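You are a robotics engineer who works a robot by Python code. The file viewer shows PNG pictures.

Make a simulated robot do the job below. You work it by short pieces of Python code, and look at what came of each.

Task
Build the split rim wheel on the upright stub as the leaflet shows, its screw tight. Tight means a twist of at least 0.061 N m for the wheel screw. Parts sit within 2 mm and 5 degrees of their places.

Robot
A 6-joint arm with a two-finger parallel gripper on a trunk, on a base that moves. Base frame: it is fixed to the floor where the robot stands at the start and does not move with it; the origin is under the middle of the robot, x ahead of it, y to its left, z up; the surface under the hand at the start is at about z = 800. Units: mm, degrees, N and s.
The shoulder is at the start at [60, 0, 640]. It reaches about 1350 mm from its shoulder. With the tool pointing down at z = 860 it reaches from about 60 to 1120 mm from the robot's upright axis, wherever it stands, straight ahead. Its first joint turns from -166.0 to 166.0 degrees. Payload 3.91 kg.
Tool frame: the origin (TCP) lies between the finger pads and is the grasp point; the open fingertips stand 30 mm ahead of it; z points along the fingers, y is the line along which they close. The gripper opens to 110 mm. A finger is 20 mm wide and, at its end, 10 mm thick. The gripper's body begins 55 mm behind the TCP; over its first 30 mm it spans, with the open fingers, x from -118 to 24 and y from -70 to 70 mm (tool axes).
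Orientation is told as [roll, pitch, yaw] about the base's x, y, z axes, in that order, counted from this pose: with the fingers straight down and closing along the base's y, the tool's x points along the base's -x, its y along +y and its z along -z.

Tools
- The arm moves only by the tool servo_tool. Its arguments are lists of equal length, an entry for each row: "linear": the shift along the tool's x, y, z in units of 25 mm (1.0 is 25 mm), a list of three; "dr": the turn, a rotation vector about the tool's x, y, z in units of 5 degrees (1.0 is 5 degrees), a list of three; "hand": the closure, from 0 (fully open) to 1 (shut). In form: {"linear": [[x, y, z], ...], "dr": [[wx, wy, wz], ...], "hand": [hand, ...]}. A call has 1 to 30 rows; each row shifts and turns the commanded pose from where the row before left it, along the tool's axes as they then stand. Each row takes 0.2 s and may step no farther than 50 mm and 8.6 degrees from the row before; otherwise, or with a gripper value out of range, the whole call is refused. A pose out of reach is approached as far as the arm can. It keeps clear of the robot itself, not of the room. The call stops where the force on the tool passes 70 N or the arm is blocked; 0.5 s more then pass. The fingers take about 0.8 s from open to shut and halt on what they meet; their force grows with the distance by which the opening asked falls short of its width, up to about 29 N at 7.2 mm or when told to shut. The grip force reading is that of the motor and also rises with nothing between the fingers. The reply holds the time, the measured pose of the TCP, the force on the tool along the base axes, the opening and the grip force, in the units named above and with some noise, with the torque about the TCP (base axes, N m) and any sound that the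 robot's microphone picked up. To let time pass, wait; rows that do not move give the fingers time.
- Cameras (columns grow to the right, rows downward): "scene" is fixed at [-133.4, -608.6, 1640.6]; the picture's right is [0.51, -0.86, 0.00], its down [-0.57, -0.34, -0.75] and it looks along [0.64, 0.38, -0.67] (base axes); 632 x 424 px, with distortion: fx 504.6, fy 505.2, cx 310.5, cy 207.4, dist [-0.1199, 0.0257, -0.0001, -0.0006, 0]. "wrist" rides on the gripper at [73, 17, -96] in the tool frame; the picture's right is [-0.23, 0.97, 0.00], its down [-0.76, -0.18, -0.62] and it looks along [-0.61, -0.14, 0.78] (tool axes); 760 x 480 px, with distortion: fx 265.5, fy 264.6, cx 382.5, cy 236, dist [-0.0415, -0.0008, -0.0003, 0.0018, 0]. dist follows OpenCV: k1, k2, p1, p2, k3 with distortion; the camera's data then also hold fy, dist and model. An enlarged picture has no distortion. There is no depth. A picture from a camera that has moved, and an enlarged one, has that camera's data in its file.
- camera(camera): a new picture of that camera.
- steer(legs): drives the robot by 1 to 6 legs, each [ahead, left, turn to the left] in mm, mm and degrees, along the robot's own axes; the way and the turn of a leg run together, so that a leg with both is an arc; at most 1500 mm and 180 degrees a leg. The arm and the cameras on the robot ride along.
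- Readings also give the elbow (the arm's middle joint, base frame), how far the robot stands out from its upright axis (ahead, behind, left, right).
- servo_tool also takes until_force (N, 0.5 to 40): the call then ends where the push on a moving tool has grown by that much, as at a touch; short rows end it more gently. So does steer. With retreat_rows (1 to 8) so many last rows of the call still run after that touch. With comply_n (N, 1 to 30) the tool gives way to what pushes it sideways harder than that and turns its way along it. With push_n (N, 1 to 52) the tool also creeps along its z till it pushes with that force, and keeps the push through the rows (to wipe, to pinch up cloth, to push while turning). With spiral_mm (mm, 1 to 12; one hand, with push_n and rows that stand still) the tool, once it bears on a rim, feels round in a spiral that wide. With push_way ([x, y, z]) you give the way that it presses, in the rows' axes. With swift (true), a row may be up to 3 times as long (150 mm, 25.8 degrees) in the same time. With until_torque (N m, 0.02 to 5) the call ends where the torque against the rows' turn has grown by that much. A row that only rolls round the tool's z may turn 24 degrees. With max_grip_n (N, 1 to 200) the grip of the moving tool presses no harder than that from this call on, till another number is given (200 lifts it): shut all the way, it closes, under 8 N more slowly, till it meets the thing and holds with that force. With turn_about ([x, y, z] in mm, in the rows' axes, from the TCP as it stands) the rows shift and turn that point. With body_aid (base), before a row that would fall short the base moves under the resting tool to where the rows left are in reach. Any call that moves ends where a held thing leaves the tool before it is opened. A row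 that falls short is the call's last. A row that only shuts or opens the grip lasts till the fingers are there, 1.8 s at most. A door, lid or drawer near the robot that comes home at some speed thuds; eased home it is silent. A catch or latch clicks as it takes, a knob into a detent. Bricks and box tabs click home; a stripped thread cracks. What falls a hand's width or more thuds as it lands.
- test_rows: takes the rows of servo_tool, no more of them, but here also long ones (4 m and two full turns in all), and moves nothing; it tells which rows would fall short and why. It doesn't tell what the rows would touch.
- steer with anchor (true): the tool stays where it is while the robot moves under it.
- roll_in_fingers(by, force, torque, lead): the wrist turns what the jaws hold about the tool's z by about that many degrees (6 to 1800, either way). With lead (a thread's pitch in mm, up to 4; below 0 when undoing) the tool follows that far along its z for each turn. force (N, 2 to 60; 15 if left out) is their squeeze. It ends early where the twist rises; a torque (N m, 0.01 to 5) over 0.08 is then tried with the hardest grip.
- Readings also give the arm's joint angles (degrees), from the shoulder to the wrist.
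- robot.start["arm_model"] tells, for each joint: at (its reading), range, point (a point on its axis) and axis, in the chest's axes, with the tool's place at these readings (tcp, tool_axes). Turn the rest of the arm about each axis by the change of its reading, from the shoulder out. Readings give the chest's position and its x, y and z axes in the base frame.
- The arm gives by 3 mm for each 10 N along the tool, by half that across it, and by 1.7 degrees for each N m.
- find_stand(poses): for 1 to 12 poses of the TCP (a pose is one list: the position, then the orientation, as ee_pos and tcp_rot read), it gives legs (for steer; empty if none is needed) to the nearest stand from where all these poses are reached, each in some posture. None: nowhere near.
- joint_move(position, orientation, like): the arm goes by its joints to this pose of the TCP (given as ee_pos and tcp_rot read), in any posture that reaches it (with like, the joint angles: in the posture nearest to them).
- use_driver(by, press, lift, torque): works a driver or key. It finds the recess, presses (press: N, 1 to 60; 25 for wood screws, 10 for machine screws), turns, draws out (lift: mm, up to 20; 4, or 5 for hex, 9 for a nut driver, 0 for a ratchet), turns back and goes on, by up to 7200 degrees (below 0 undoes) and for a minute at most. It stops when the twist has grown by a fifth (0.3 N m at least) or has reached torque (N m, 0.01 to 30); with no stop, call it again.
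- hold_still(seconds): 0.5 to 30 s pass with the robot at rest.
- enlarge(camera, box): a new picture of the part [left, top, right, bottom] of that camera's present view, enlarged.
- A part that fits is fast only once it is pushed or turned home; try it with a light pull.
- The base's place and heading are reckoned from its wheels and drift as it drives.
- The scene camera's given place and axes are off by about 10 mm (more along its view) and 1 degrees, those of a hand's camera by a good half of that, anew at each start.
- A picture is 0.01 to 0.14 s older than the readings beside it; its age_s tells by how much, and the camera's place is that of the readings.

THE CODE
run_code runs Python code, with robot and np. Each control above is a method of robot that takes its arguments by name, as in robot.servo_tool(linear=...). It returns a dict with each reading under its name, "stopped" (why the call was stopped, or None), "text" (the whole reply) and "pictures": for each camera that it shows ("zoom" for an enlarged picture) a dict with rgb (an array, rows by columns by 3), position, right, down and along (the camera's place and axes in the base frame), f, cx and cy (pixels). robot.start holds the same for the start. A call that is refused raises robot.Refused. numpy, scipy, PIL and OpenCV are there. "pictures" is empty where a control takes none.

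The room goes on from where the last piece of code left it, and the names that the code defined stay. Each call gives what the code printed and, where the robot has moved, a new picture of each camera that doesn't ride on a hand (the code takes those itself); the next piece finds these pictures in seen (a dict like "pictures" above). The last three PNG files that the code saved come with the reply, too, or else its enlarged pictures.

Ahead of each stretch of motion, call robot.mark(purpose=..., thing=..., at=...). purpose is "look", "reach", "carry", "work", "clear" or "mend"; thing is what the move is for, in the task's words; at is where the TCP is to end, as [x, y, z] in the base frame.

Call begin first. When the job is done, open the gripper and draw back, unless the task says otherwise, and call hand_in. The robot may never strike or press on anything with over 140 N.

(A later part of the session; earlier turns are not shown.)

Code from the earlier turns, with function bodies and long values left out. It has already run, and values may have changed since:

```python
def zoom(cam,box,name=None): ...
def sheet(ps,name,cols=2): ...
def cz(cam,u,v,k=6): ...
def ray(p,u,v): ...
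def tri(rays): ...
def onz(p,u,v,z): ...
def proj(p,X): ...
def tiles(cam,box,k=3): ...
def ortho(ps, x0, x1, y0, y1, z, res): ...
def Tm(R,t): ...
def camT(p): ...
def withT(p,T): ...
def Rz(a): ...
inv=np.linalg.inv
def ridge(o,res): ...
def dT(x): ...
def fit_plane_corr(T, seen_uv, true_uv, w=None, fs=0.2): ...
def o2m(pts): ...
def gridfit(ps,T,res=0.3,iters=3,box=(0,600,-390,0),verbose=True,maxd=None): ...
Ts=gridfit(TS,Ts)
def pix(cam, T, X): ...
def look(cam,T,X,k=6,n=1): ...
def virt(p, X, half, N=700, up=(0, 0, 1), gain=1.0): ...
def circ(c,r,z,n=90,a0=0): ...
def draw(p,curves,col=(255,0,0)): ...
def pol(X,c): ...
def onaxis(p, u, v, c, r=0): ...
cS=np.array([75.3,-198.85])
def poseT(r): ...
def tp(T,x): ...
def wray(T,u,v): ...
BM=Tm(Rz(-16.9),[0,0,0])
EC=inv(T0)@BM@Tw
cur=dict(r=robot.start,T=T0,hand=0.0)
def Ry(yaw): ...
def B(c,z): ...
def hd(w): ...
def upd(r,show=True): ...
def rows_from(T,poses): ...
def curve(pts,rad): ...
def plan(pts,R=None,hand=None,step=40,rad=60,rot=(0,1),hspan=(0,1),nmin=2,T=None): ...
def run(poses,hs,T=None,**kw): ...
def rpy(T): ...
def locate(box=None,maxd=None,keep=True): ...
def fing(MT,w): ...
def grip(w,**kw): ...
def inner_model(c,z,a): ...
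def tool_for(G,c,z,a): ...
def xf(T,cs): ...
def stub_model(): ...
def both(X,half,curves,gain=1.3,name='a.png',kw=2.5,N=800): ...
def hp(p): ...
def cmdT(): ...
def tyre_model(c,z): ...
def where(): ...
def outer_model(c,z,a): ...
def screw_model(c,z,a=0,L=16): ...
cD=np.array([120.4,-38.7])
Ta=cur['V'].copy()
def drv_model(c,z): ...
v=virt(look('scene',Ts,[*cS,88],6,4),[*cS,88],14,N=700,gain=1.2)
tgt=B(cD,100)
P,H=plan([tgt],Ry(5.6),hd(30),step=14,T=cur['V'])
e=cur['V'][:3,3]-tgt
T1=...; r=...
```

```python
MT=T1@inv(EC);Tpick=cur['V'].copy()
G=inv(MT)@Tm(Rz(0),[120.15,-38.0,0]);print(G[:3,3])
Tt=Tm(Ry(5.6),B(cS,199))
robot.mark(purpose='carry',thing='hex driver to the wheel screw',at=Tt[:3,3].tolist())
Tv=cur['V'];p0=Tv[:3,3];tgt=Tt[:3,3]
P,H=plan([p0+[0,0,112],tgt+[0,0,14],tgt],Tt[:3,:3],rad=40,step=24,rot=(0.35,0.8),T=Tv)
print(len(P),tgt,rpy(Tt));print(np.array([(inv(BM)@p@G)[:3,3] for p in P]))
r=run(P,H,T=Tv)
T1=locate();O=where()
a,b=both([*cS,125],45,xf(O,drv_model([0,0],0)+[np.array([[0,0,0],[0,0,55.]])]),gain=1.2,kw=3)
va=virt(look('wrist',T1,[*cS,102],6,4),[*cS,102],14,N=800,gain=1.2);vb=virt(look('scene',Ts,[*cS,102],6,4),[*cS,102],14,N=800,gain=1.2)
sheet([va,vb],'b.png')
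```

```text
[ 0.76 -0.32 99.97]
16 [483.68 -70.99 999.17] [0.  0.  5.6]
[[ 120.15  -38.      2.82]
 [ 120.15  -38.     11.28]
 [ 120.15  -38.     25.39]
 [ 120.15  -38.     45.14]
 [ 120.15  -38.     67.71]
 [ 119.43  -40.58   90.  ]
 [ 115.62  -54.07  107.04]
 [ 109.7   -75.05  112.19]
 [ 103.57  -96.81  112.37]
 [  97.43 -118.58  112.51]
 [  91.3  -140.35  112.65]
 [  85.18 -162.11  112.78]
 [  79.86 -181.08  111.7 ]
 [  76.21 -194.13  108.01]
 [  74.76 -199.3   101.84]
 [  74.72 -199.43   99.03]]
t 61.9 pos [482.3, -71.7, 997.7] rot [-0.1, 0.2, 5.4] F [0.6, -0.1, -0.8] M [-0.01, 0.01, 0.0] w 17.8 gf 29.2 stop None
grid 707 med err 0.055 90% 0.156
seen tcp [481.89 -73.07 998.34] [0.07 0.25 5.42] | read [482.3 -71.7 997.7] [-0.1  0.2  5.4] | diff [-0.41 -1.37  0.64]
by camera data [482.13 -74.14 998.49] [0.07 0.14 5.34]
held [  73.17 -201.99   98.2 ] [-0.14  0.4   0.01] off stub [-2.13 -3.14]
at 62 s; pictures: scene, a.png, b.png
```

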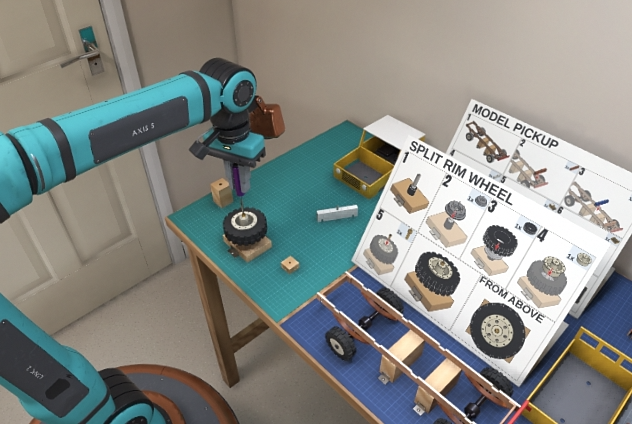

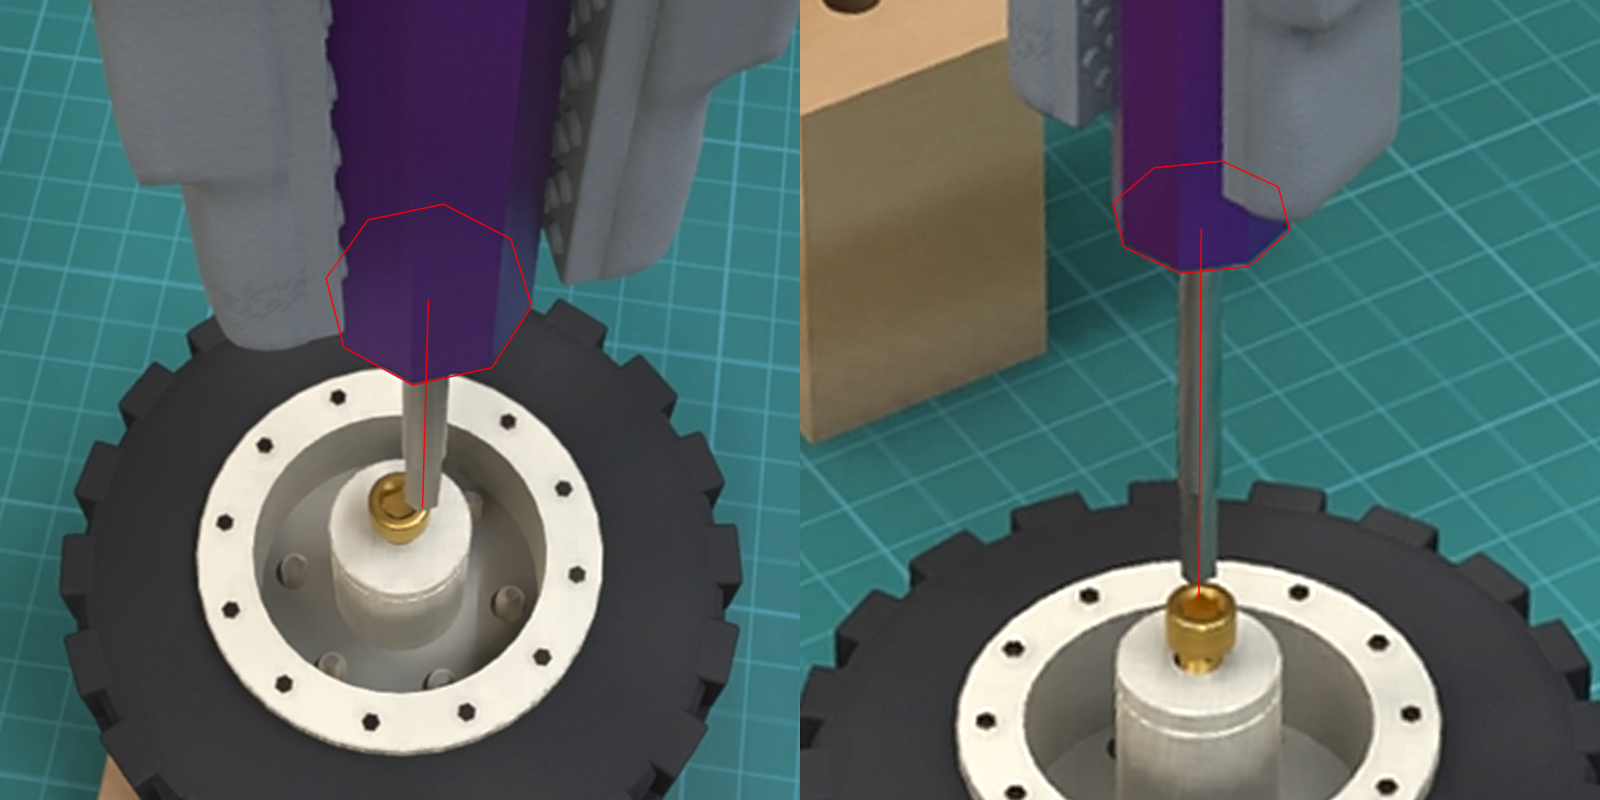

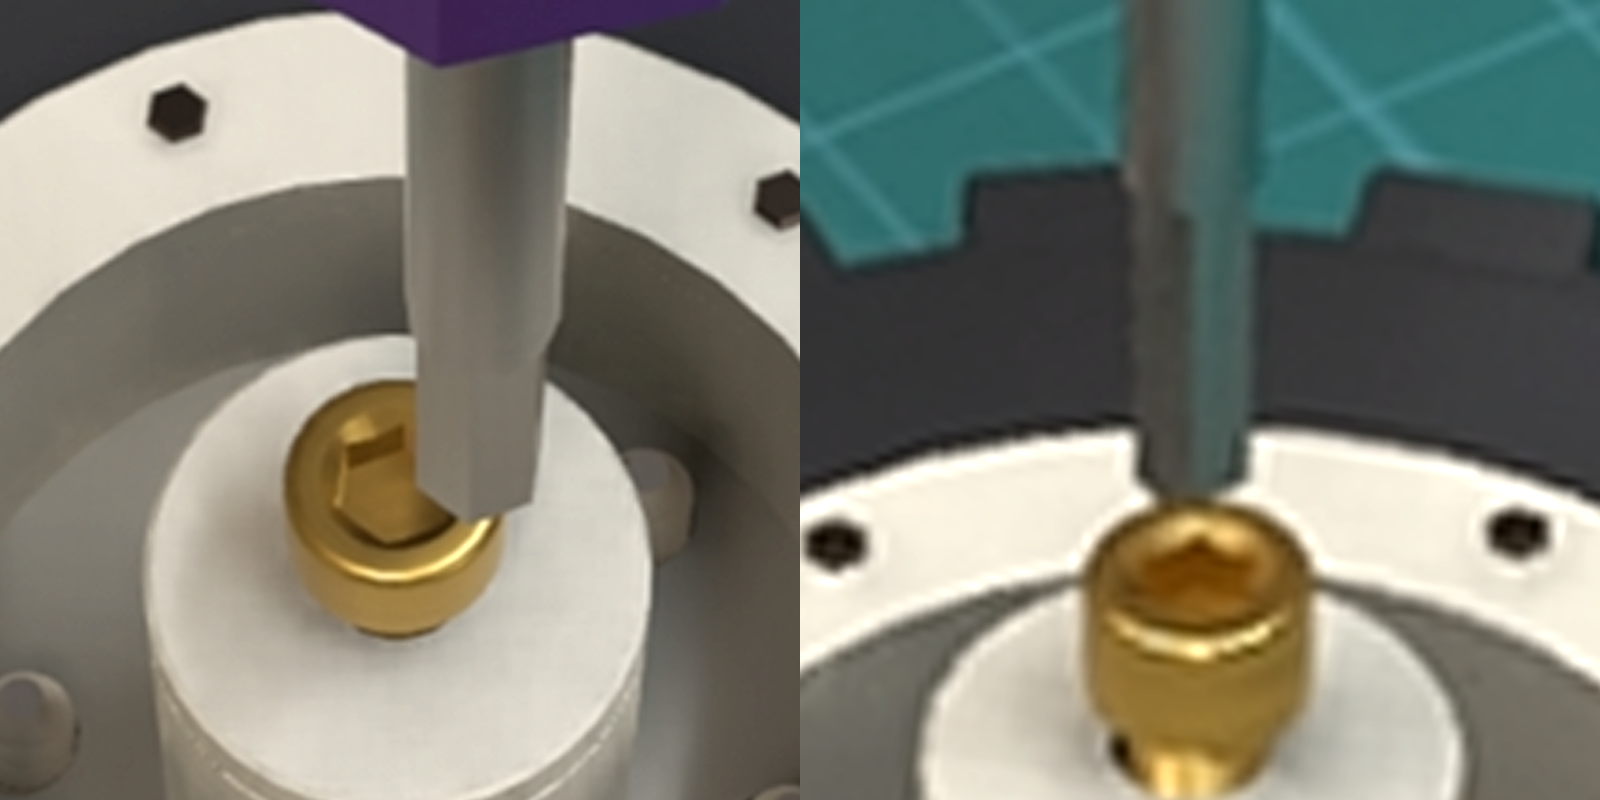

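```python
c1=tri([ray(va,470,517),ray(vb,1137-800,480)]);c2=tri([ray(va,532,501),ray(vb,1191-800,501)]);print(c1,c2)
tip=(c1[0]+[2.25,0,0]+c2[0]+[1.125,1.95,0])/2;print('tip',tip,'in driver frame',tp(inv(O),tip))
hs=tri([ray(va,396,481),ray(vb,1199-800,579)]);print('head',hs)
MT=T1@inv(EC);tipT=tp(inv(MT),tip);print('tip in tool',tipT)
Rt=Ry(5.4)
Tt=Tm(Rt,B(cS,94+4.5)-Rt@tipT);print(Tt[:3,3]-cur['V'][:3,3])
P,H=plan([Tt[:3,3]],Rt,T=cur['V'])
r=run(P,H,T=cur['V']);print(r['text'])
T1=locate();print('tip',tp(T1@inv(EC),tipT)-[*cS,94])
va=virt(look('wrist',T1,[*cS,97],6,4),[*cS,97],14,N=800,gain=1.2);vb=virt(look('scene',Ts,[*cS,97],6,4),[*cS,97],14,N=800,gain=1.2)
sheet([va,vb],'b.png')
```

```text
(array([  70.95, -201.94,  102.72]), [np.float64(0.1), np.float64(0.1)]) (array([  71.86, -203.98,  102.85]), [np.float64(0.1), np.float64(0.1)])
tip [  73.09 -201.98  102.79] in driver frame [-0.11 -0.    4.59]
head (array([  75.49, -198.64,   93.35]), [np.float64(0.1), np.float64(0.1)])
tip in tool [ 0.84 -0.28 95.39]
[ 2.6   2.44 -4.28]
t 62.6 pos [485.6, -69.6, 993.9] rot [0.0, -0.2, 5.4] F [0.1, -0.3, -0.9] M [-0.01, 0.02, -0.01] w 17.8 gf 28.9 stop None
t: 62.6
ee_pos: [485.6, -69.6, 993.9]
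tcp_rot: [0.0, -0.2, 5.4]
contact_force: [0.1, -0.3, -0.9]
torque: [-0.01, 0.02, -0.01]
grip_width: 17.8
grasp_force: 28.9
joint angles: [9.4, -16.1, 0.0, 113.2, 0.2, 82.5, -14.9]
elbow: [-59.4, 20.0, 1220.9]
joints allow a turn about the tool's z of: [180.0, -150.0]
robot x, y, heading: [-2.0, 1.4, -0.2]
stands out: [611.0, 305.0, 305.0, 305.0]
chest position: [60.9, -0.3, 639.0]
chest axes: [[1.0, 0.0, -0.0016], [0.0, 1.0, 0.0001], [0.0016, -0.0001, 1.0]]
grid 709 med err 0.053 90% 0.158
seen tcp [485.31 -70.26 994.55] [ 0.18 -0.06  5.4 ] | read [485.6 -69.6 993.9] [ 0.  -0.2  5.4] | diff [-0.29 -0.66  0.65]
by camera data [486.88 -70.47 994.73] [ 0.31 -0.26  5.5 ]
tip [0.65 0.91 4.99]
at 63 s; pictures: scene, b.png
```

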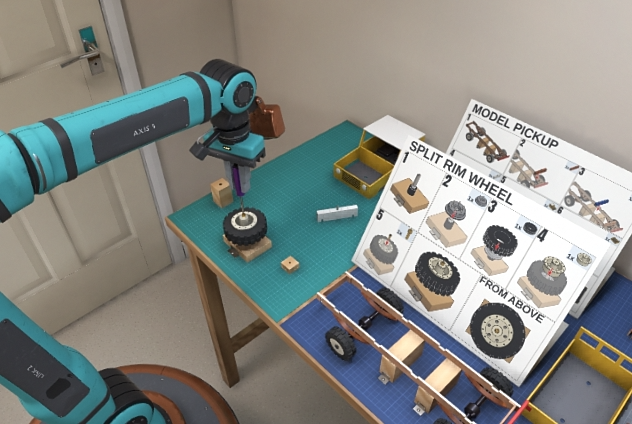

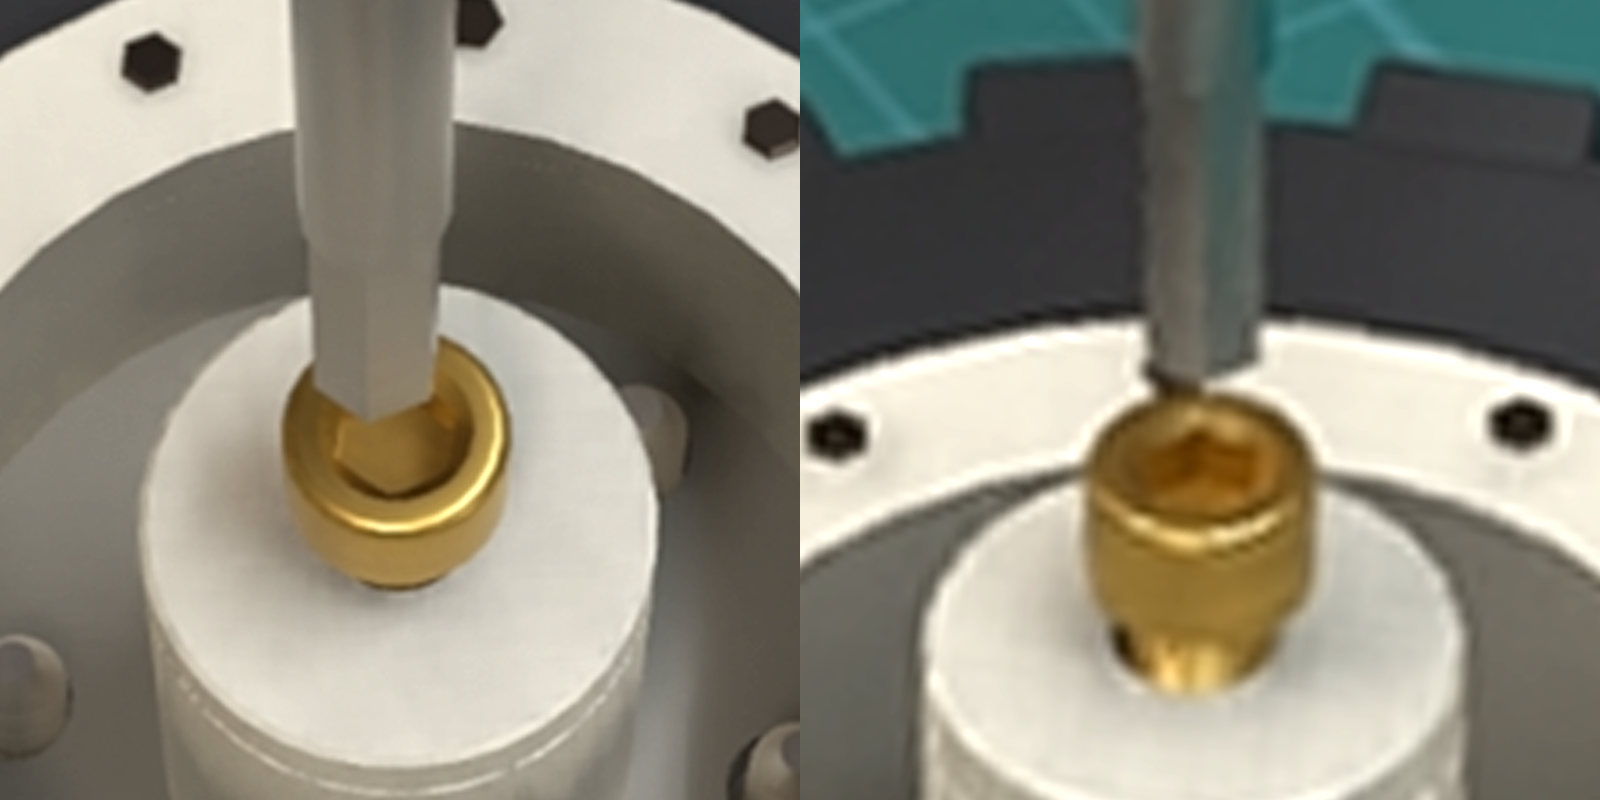

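```python
robot.mark(purpose='work',thing='wheel screw, tightened with the hex driver',at=(cur['V'][:3,3]-[0,0,11]).tolist())
r=upd(robot.use_driver(by=2400,press=10,lift=5,torque=0.1));print(r['text'])
```

```text
t 126.3 pos [484.0, -70.6, 991.3] rot [0.0, 0.1, -147.8] F [-0.6, 0.8, -1.2] M [-0.02, -0.02, -0.01] w 17.8 gf 29.2 stop None
t: 126.3
ee_pos: [484.0, -70.6, 991.3]
tcp_rot: [0.0, 0.1, -147.8]
contact_force: [-0.6, 0.8, -1.2]
torque: [-0.02, -0.02, -0.01]
grip_width: 17.8
grasp_force: 29.2
joint angles: [9.6, -16.3, 0.0, 113.7, 0.1, 82.5, 138.1]
elbow: [-60.0, 18.4, 1225.4]
robot x, y, heading: [-2.0, 1.4, -0.2]
stands out: [579.0, 305.0, 305.0, 305.0]
chest position: [60.9, -0.3, 639.0]
chest axes: [[1.0, 0.0, -0.0016], [0.0, 1.0, 0.0001], [0.0016, -0.0001, 1.0]]
turned: 564.0
at 126 s; pictures: scene
```

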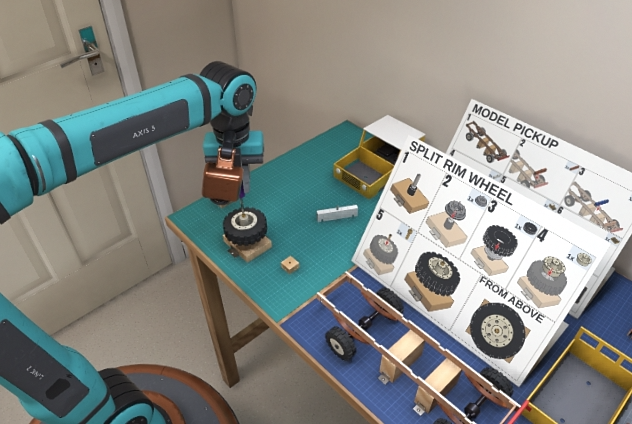

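```python
def tipcheck(z=93):
    T1=locate();t=tp(T1@inv(EC),tipT);print('tip',t-[*cS,0]);O=where()
    va=virt(look('wrist',T1,[*cS,93],6,4),[*cS,93],14,N=800,gain=1.2);vb=virt(look('scene',Ts,[*cS,93],6,4),[*cS,93],14,N=800,gain=1.2)
    cs=xf(O,[circ([-0.11,0],2.25,4.59,6)])+screw_model(cS,z)[:2]+[circ(cS,9.5,85.7)]
    sheet([va,vb,draw(va,cs),draw(vb,cs)],'b.png');return va,vb
va,vb=tipcheck(92.75)
```

```text
grid 604 med err 0.061 90% 0.164
seen tcp [482.51 -71.6  991.37] [   0.04    0.25 -147.77] | read [484.  -70.6 991.3] [   0.     0.1 -147.8] | diff [-1.49 -1.    0.07]
by camera data [481.09 -71.42 992.22] [   0.18    0.32 -147.68]
tip [-0.28  0.17 95.82]
held [  74.95 -198.71   91.24] [  -0.17    0.39 -153.18] off stub [-0.35  0.14]
at 126 s; pictures: b.png
```

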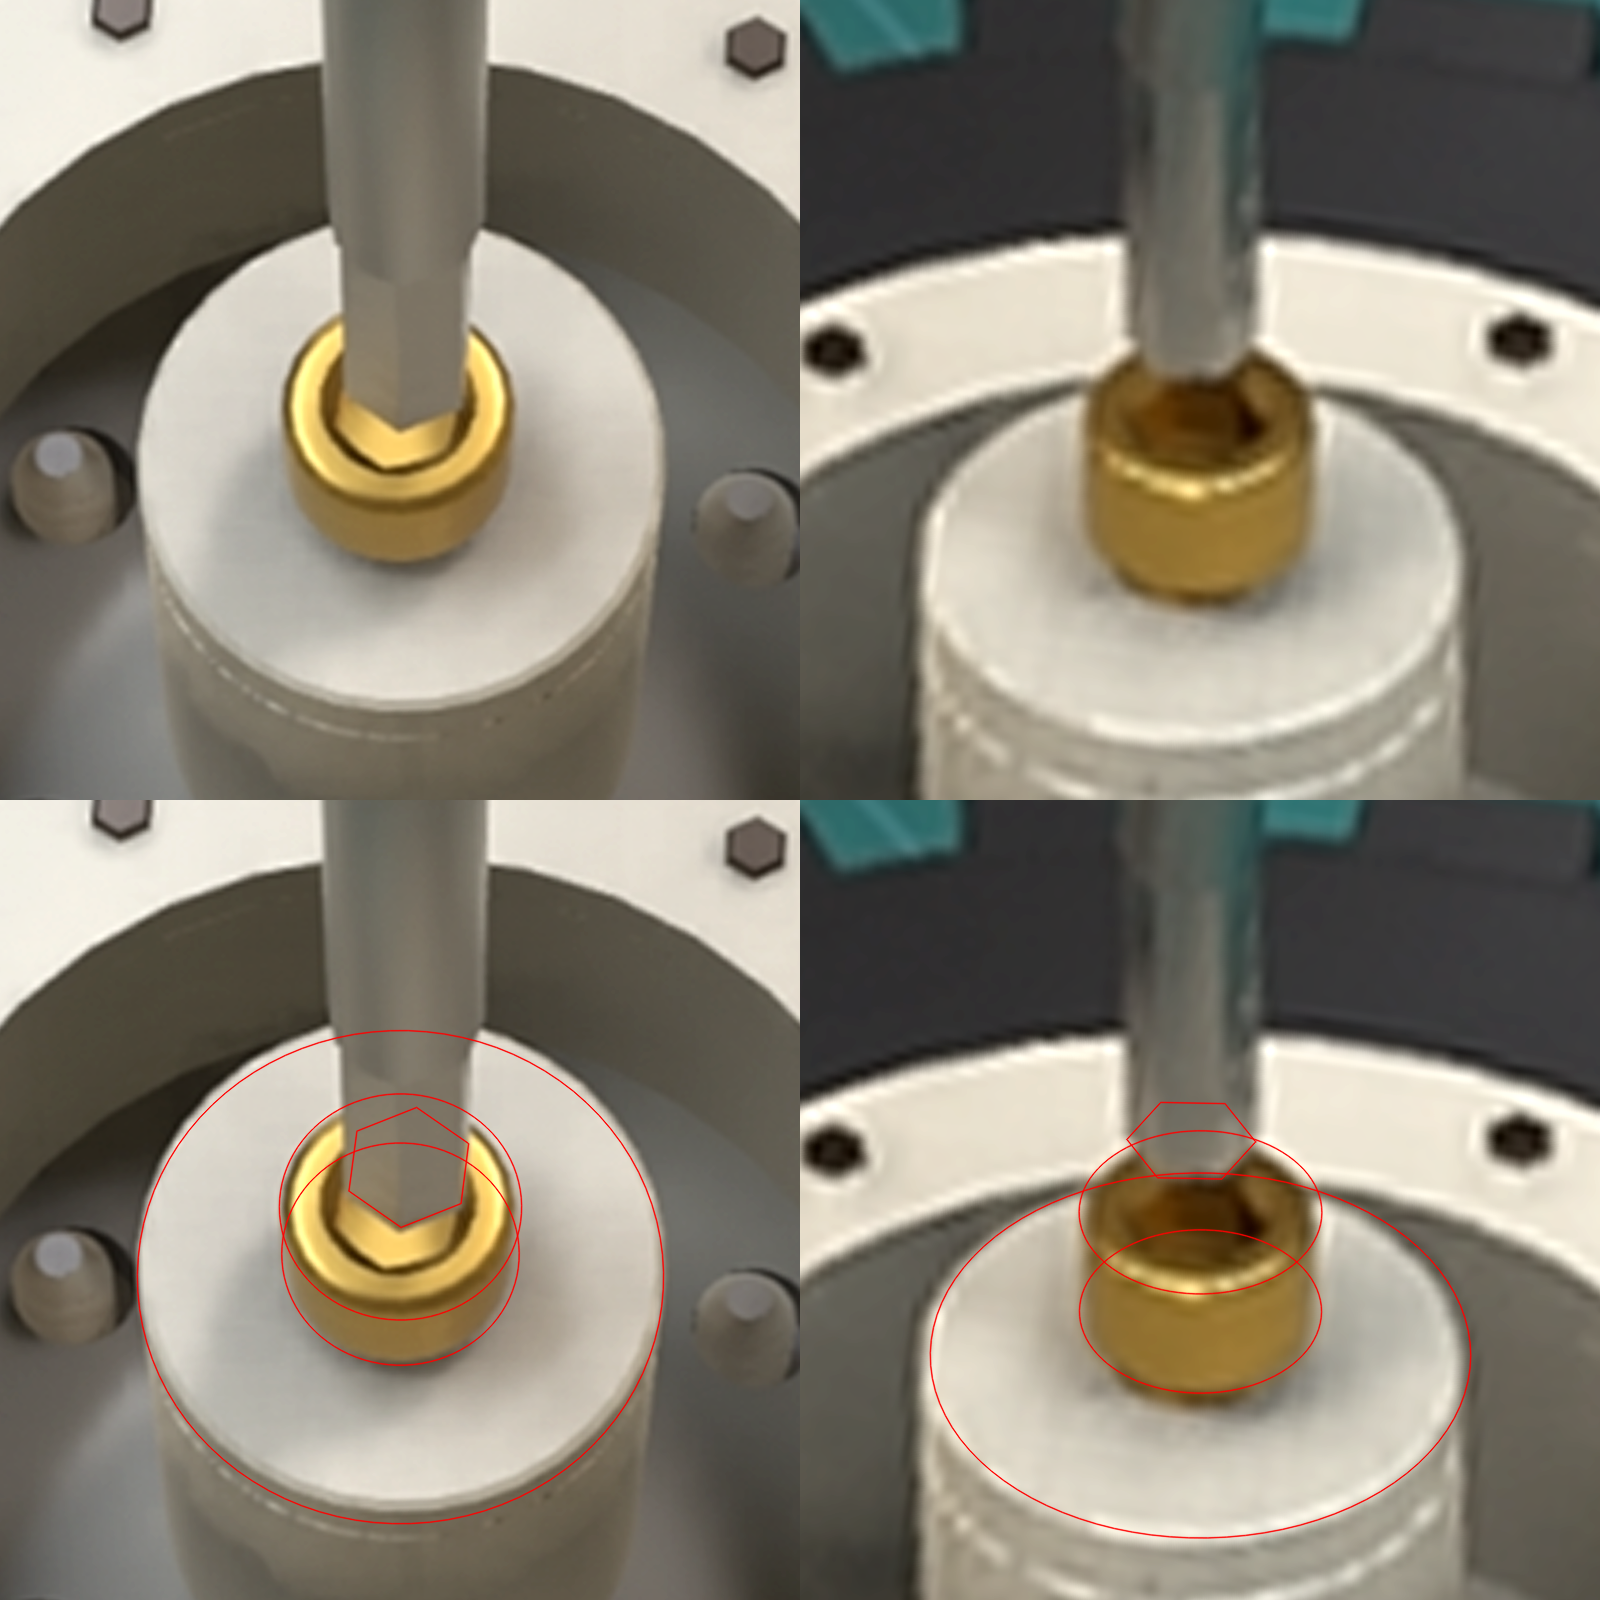

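```python
robot.mark(purpose='work',thing='wheel screw, tightened with the hex driver',at=(cur['V'][:3,3]-[0,0,8]).tolist())
r=upd(robot.use_driver(by=1800,press=10,lift=5,torque=0.1));print(r['text'])
va,vb=tipcheck(92.6-r.get('turned',0)/360*0.8)
```

```text
t 181.9 pos [485.2, -71.9, 983.8] rot [-0.9, -0.3, -145.4] F [-0.9, 1.3, -0.8] M [0.08, 0.09, 0.02] w 17.8 gf 29.2 stop the twist has grown
t: 181.9
ee_pos: [485.2, -71.9, 983.8]
tcp_rot: [-0.9, -0.3, -145.4]
contact_force: [-0.9, 1.3, -0.8]
torque: [0.08, 0.09, 0.02]
grip_width: 17.8
grasp_force: 29.2
joint angles: [9.8, -15.8, 0.0, 114.1, 0.3, 82.4, 135.6]
elbow: [-56.6, 21.2, 1222.1]
robot x, y, heading: [-2.0, 1.4, -0.2]
stands out: [581.0, 305.0, 305.0, 305.0]
chest position: [61.1, -0.3, 639.0]
chest axes: [[1.0, 0.0, -0.0018], [0.0, 1.0, 0.0001], [0.0018, -0.0001, 1.0]]
turned: 725.0
stopped: the twist has grown
grid 604 med err 0.061 90% 0.163
seen tcp [483.65 -72.5  983.85] [  -0.59   -0.2  -145.64] | read [485.2 -71.9 983.8] [  -0.9   -0.3 -145.4] | diff [-1.55 -0.6   0.05]
by camera data [483.22 -72.13 983.7 ] [  -0.52   -0.27 -145.23]
tip [-0.24 -0.28 88.3 ]
held [  74.92 -199.15   83.72] [  -0.58   -0.26 -151.05] off stub [-0.38 -0.3 ]
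at 182 s; pictures: scene, b.png
```

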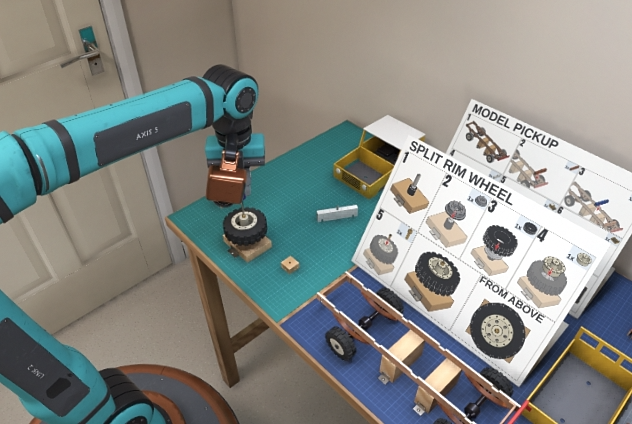

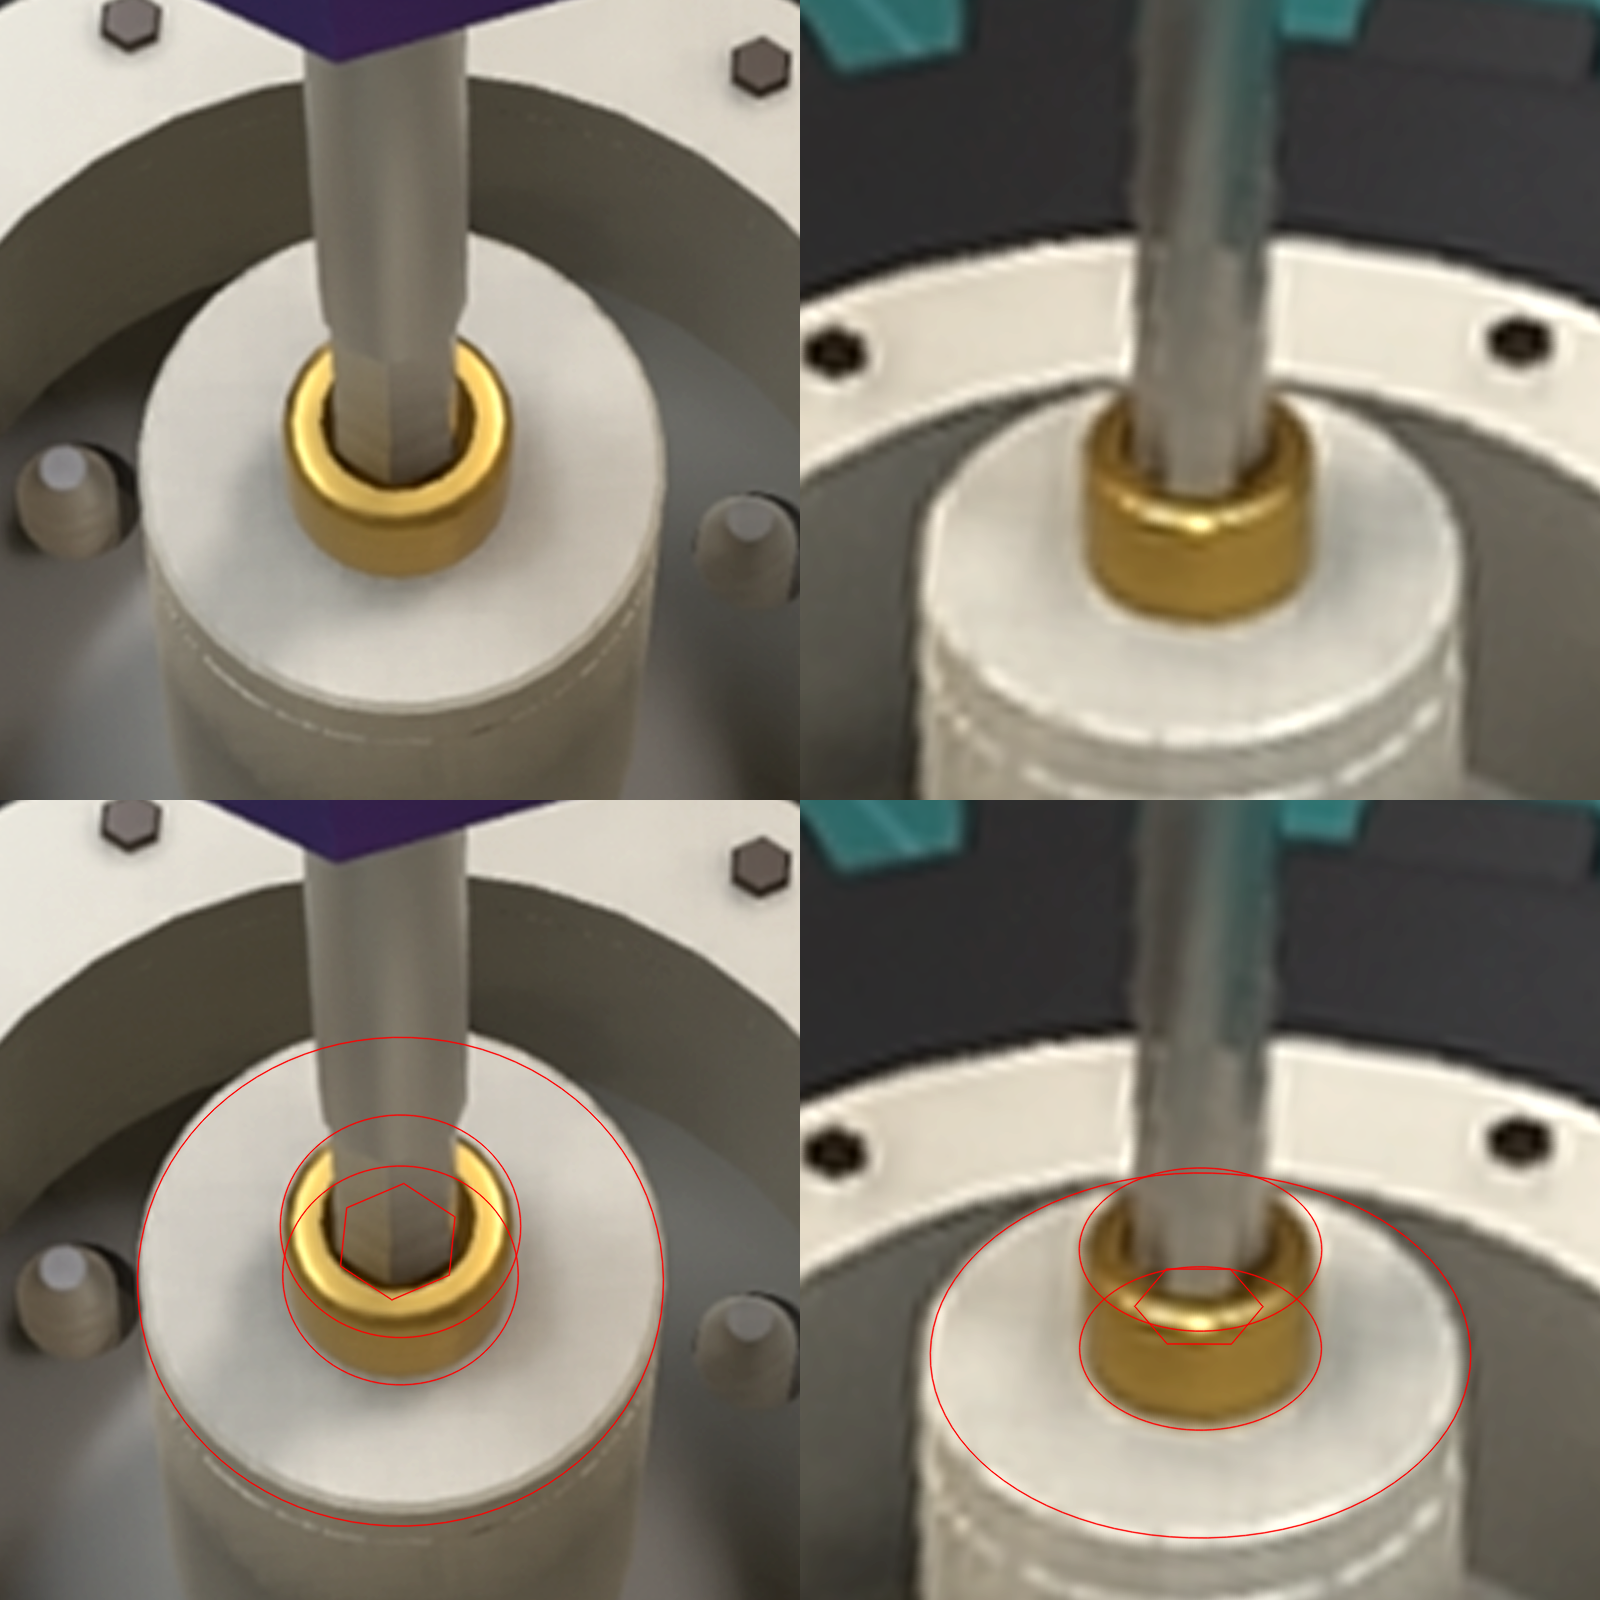

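```python
robot.mark(purpose='work',thing='wheel screw, twist checked',at=cur['V'][:3,3].tolist())
n=16
lin=[[0,0,0.8/25]]*2+[[0,0,0]]*(n-2)
r=upd(robot.servo_tool(linear=lin,dr=[[0,0,0.12]]*n,hand=[1]*n,until_torque=0.09,turn_about=tipT.tolist()));print(r['text'])
va0,vb0=va,vb
va,vb=tipcheck(90.8)
```

```text
t 184.2 pos [483.0, -71.8, 983.9] rot [-0.2, -0.3, -149.3] F [0.8, 1.9, 1.1] M [0.05, -0.01, 0.06] w 17.8 gf 29.3 stop stopped in row 8: the torque grew by the amount asked; the commanded pose is now the measured one
t: 184.2
ee_pos: [483.0, -71.8, 983.9]
tcp_rot: [-0.2, -0.3, -149.3]
contact_force: [0.8, 1.9, 1.1]
torque: [0.05, -0.01, 0.06]
grip_width: 17.8
grasp_force: 29.3
joint angles: [9.6, -16.1, 0.0, 114.3, 0.1, 82.0, 139.7]
elbow: [-57.2, 20.3, 1221.3]
joints allow a turn about the tool's z of: [30.0, -310.0]
robot x, y, heading: [-2.0, 1.4, -0.2]
stands out: [581.0, 305.0, 305.0, 305.0]
chest position: [60.9, -0.2, 639.0]
chest axes: [[1.0, 0.0, -0.0016], [0.0, 1.0, 0.0], [0.0016, 0.0, 1.0]]
stopped in row 8: the torque grew by the amount asked; the commanded pose is now the measured one
grid 591 med err 0.059 90% 0.166
seen tcp [483.08 -71.97 983.82] [  -0.18   -0.12 -149.38] | read [483.  -71.8 983.9] [  -0.2   -0.3 -149.3] | diff [ 0.08 -0.17 -0.08]
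by camera data [482.52 -70.46 984.43] [  -0.07   -0.01 -149.36]
tip [-0.28 -0.25 88.27]
held [  74.91 -199.14   83.68] [  -0.23   -0.03 -154.79] off stub [-0.39 -0.29]
at 184 s; pictures: scene, b.png
```

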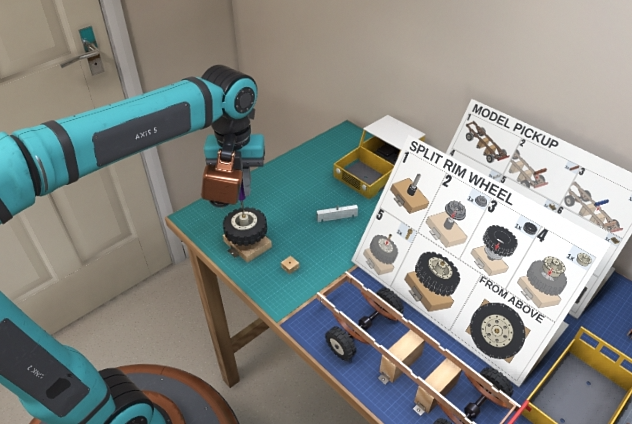

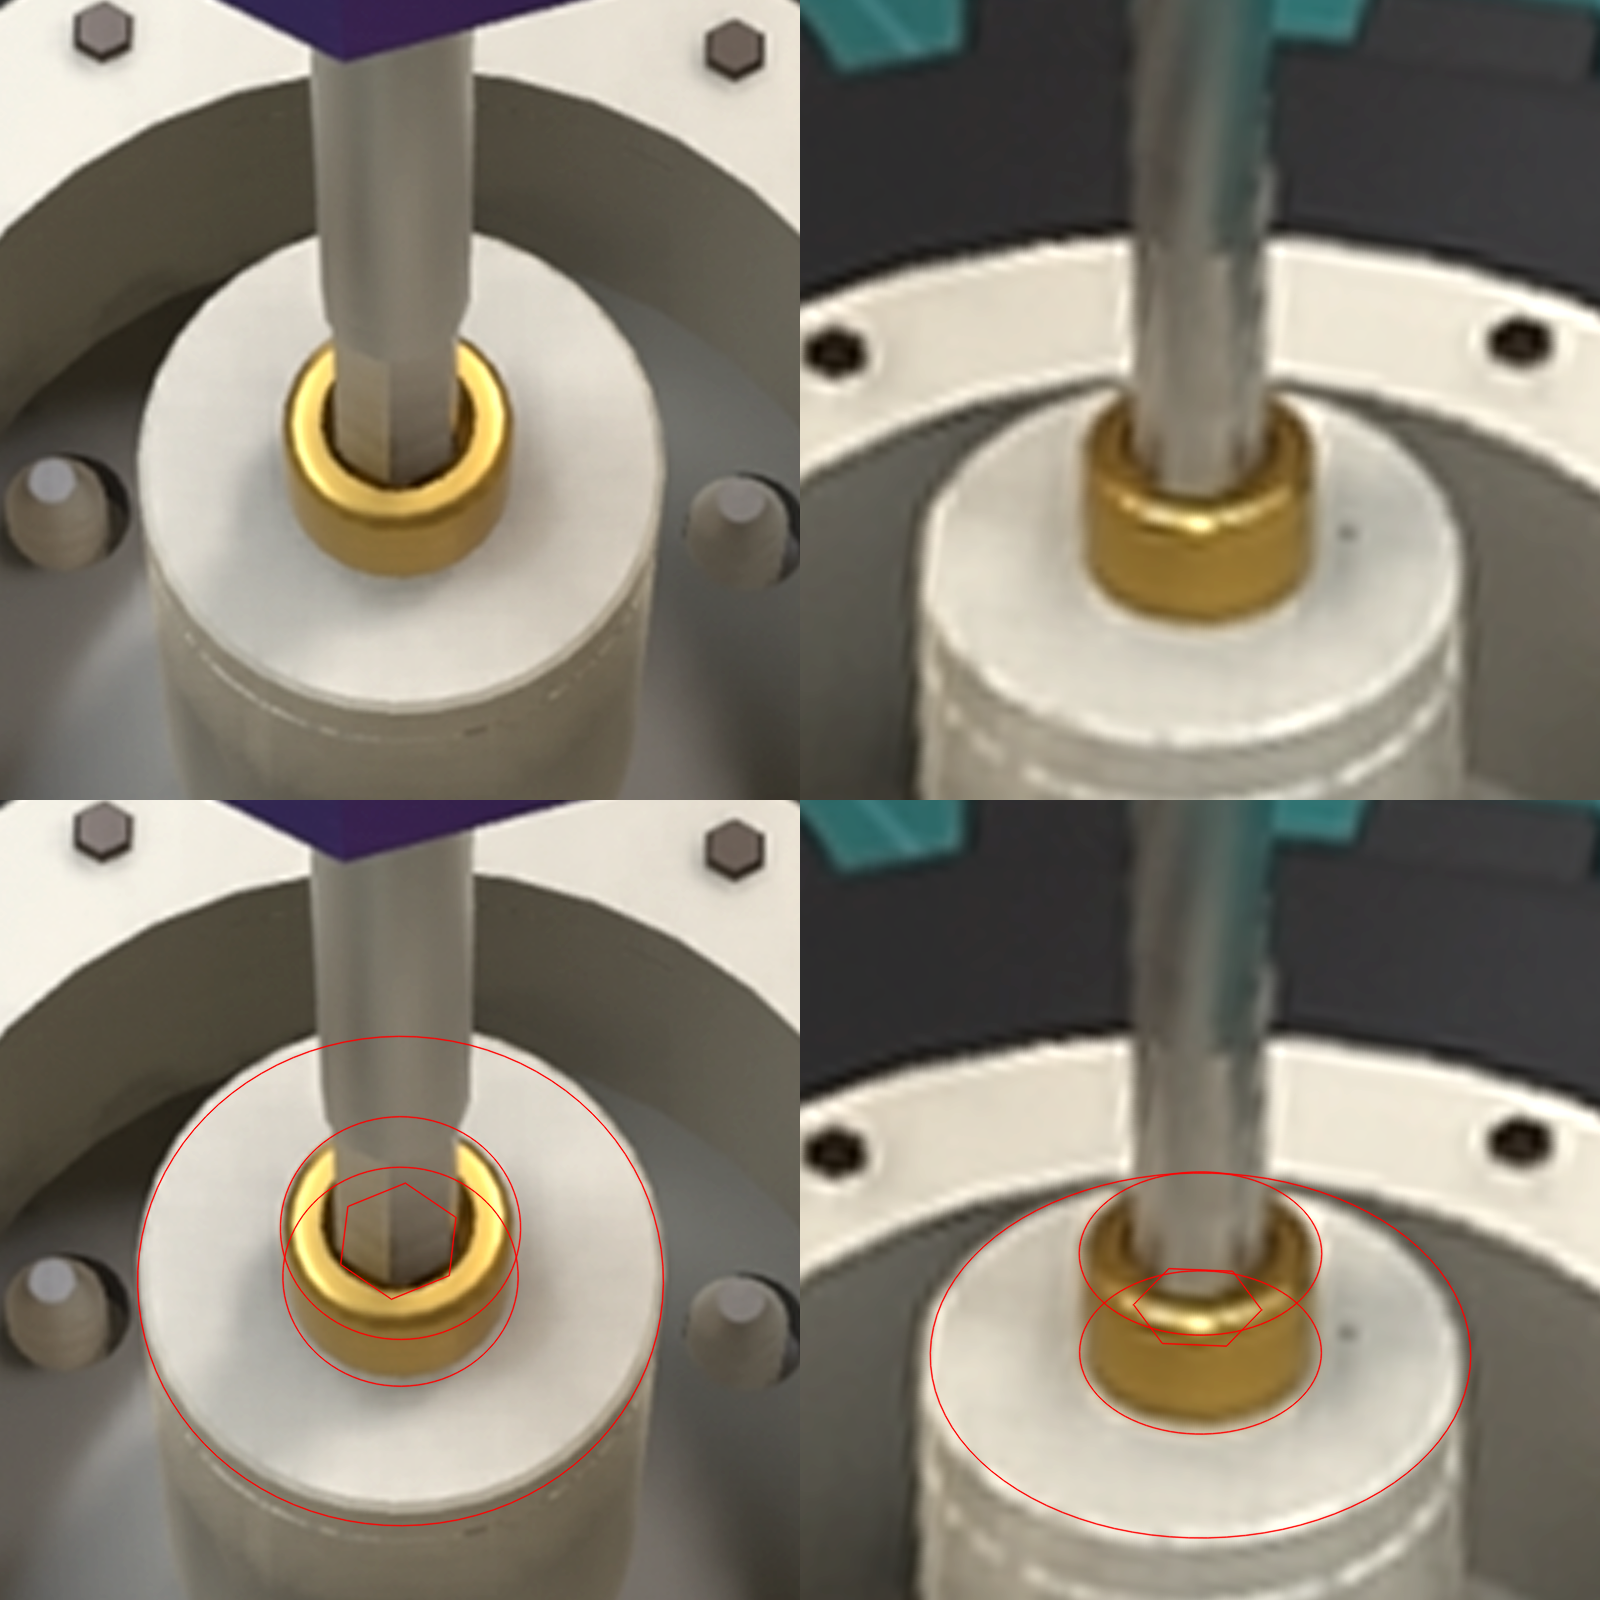

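```python
for i in range(2):
    r=upd(robot.hold_still(seconds=0.6))
print(r['text'])
```

```text
t 184.8 pos [482.8, -71.5, 983.9] rot [-0.1, -0.2, -149.4] F [1.3, -1.3, 0.2] M [0.02, -0.08, 0.07] w 17.8 gf 28.6 stop None
t 185.3 pos [482.8, -71.4, 983.9] rot [-0.1, -0.2, -149.4] F [0.8, 0.4, -0.5] M [0.02, -0.05, 0.06] w 17.8 gf 28.8 stop None
t: 185.3
ee_pos: [482.8, -71.4, 983.9]
tcp_rot: [-0.1, -0.2, -149.4]
contact_force: [0.8, 0.4, -0.5]
mean force: [1.02, 0.01, 0.32]
torque: [0.02, -0.05, 0.06]
grip_width: 17.8
grasp_force: 28.8
joint angles: [9.5, -16.2, 0.0, 114.4, -0.1, 81.8, 139.9]
elbow: [-58.5, 18.3, 1221.3]
robot x, y, heading: [-2.0, 1.4, -0.2]
stands out: [580.0, 305.0, 305.0, 305.0]
chest position: [61.0, -0.3, 639.0]
chest axes: [[1.0, 0.0, -0.0017], [0.0, 1.0, 0.0001], [0.0017, -0.0001, 1.0]]
at 185 s; pictures: scene
```

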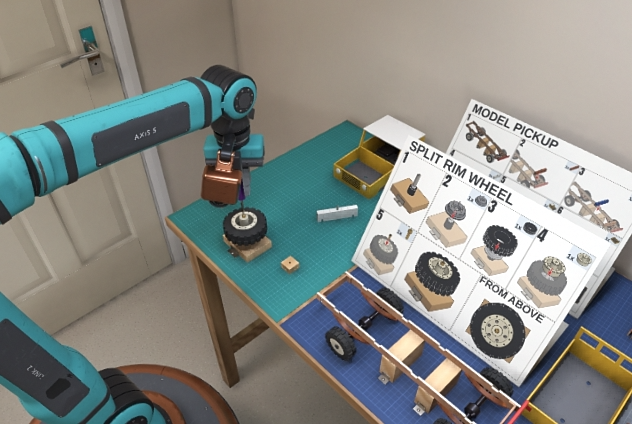

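```python
r=upd(robot.servo_tool(linear=[[0,0,0.5/25]]*2+[[0,0,0]],dr=[[0,0,0.06]]*2+[[0,0,0]],hand=[1]*3,turn_about=tipT.tolist()));print(r['text'])
for i in range(2):
    r=upd(robot.hold_still(seconds=0.5))
```

```text
t 186.0 pos [482.6, -71.3, 983.9] rot [0.2, -0.1, -149.8] F [1.3, -0.9, -0.2] M [-0.04, -0.07, 0.06] w 17.8 gf 29.2 stop None
t: 186.0
ee_pos: [482.6, -71.3, 983.9]
tcp_rot: [0.2, -0.1, -149.8]
contact_force: [1.3, -0.9, -0.2]
torque: [-0.04, -0.07, 0.06]
grip_width: 17.8
grasp_force: 29.2
joint angles: [9.4, -16.2, 0.0, 114.4, -0.2, 81.7, 140.3]
elbow: [-58.5, 18.3, 1221.3]
joints allow a turn about the tool's z of: [30.0, -310.0]
robot x, y, heading: [-2.0, 1.4, -0.2]
stands out: [580.0, 305.0, 305.0, 305.0]
chest position: [61.0, -0.3, 639.0]
chest axes: [[1.0, 0.0, -0.0017], [0.0, 1.0, 0.0001], [0.0017, -0.0001, 1.0]]
t 186.5 pos [482.6, -71.3, 983.9] rot [0.2, -0.1, -149.8] F [1.4, 0.2, 0.0] M [-0.04, -0.05, 0.05] w 17.8 gf 28.9 stop None
t 187.0 pos [482.6, -71.3, 983.9] rot [0.2, -0.1, -149.8] F [1.0, -0.1, 0.3] M [-0.06, -0.08, 0.09] w 17.8 gf 29.5 stop None
at 187 s; pictures: scene
```

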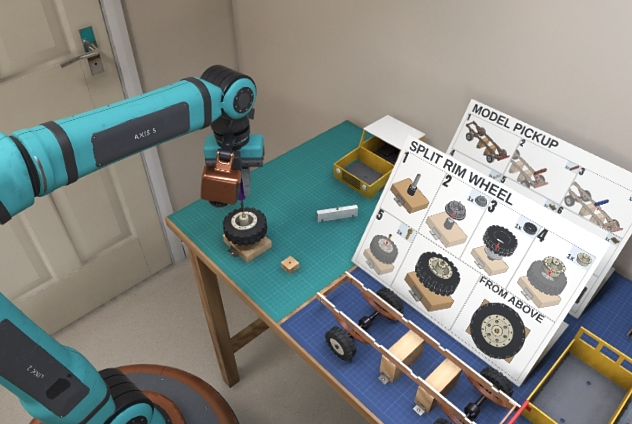

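```python
def handle_pic(): return zoom('wrist',[320,100,447,180])['rgb']
h0=handle_pic()
def turn(deg,n):
    r=upd(robot.servo_tool(linear=[[0,0,0]]*(n+1),dr=[[0,0,deg/5/n]]*n+[[0,0,0]],hand=[1]*(n+1),turn_about=tipT.tolist(),until_torque=0.1))
    if 'sound' in r['text'] or 'crack' in r['text']: print(r['text'])
    m=[r['torque'][2]]
    for i in range(2):
        r=upd(robot.hold_still(seconds=0.5));m.append(r['torque'][2])
    print('twist',np.mean(m))
turn(5,6)
h1=handle_pic()
sheet([h0,h1],'a.png')
```

```text
t 188.5 pos [482.9, -71.9, 983.9] rot [-0.4, -0.1, -154.5] F [1.0, 1.7, 2.8] M [0.04, 0.01, 0.12] w 17.8 gf 29.2 stop None
t 189.1 pos [482.9, -72.0, 983.9] rot [-0.4, -0.1, -154.5] F [0.2, 1.7, 2.5] M [0.06, 0.0, 0.11] w 17.8 gf 29.3 stop None
t 189.6 pos [483.0, -72.0, 983.9] rot [-0.4, -0.1, -154.6] F [-0.3, 1.5, 1.8] M [0.06, 0.01, 0.11] w 17.8 gf 29.0 stop None
twist 0.11333333333333333
at 190 s; pictures: scene, a.png
```

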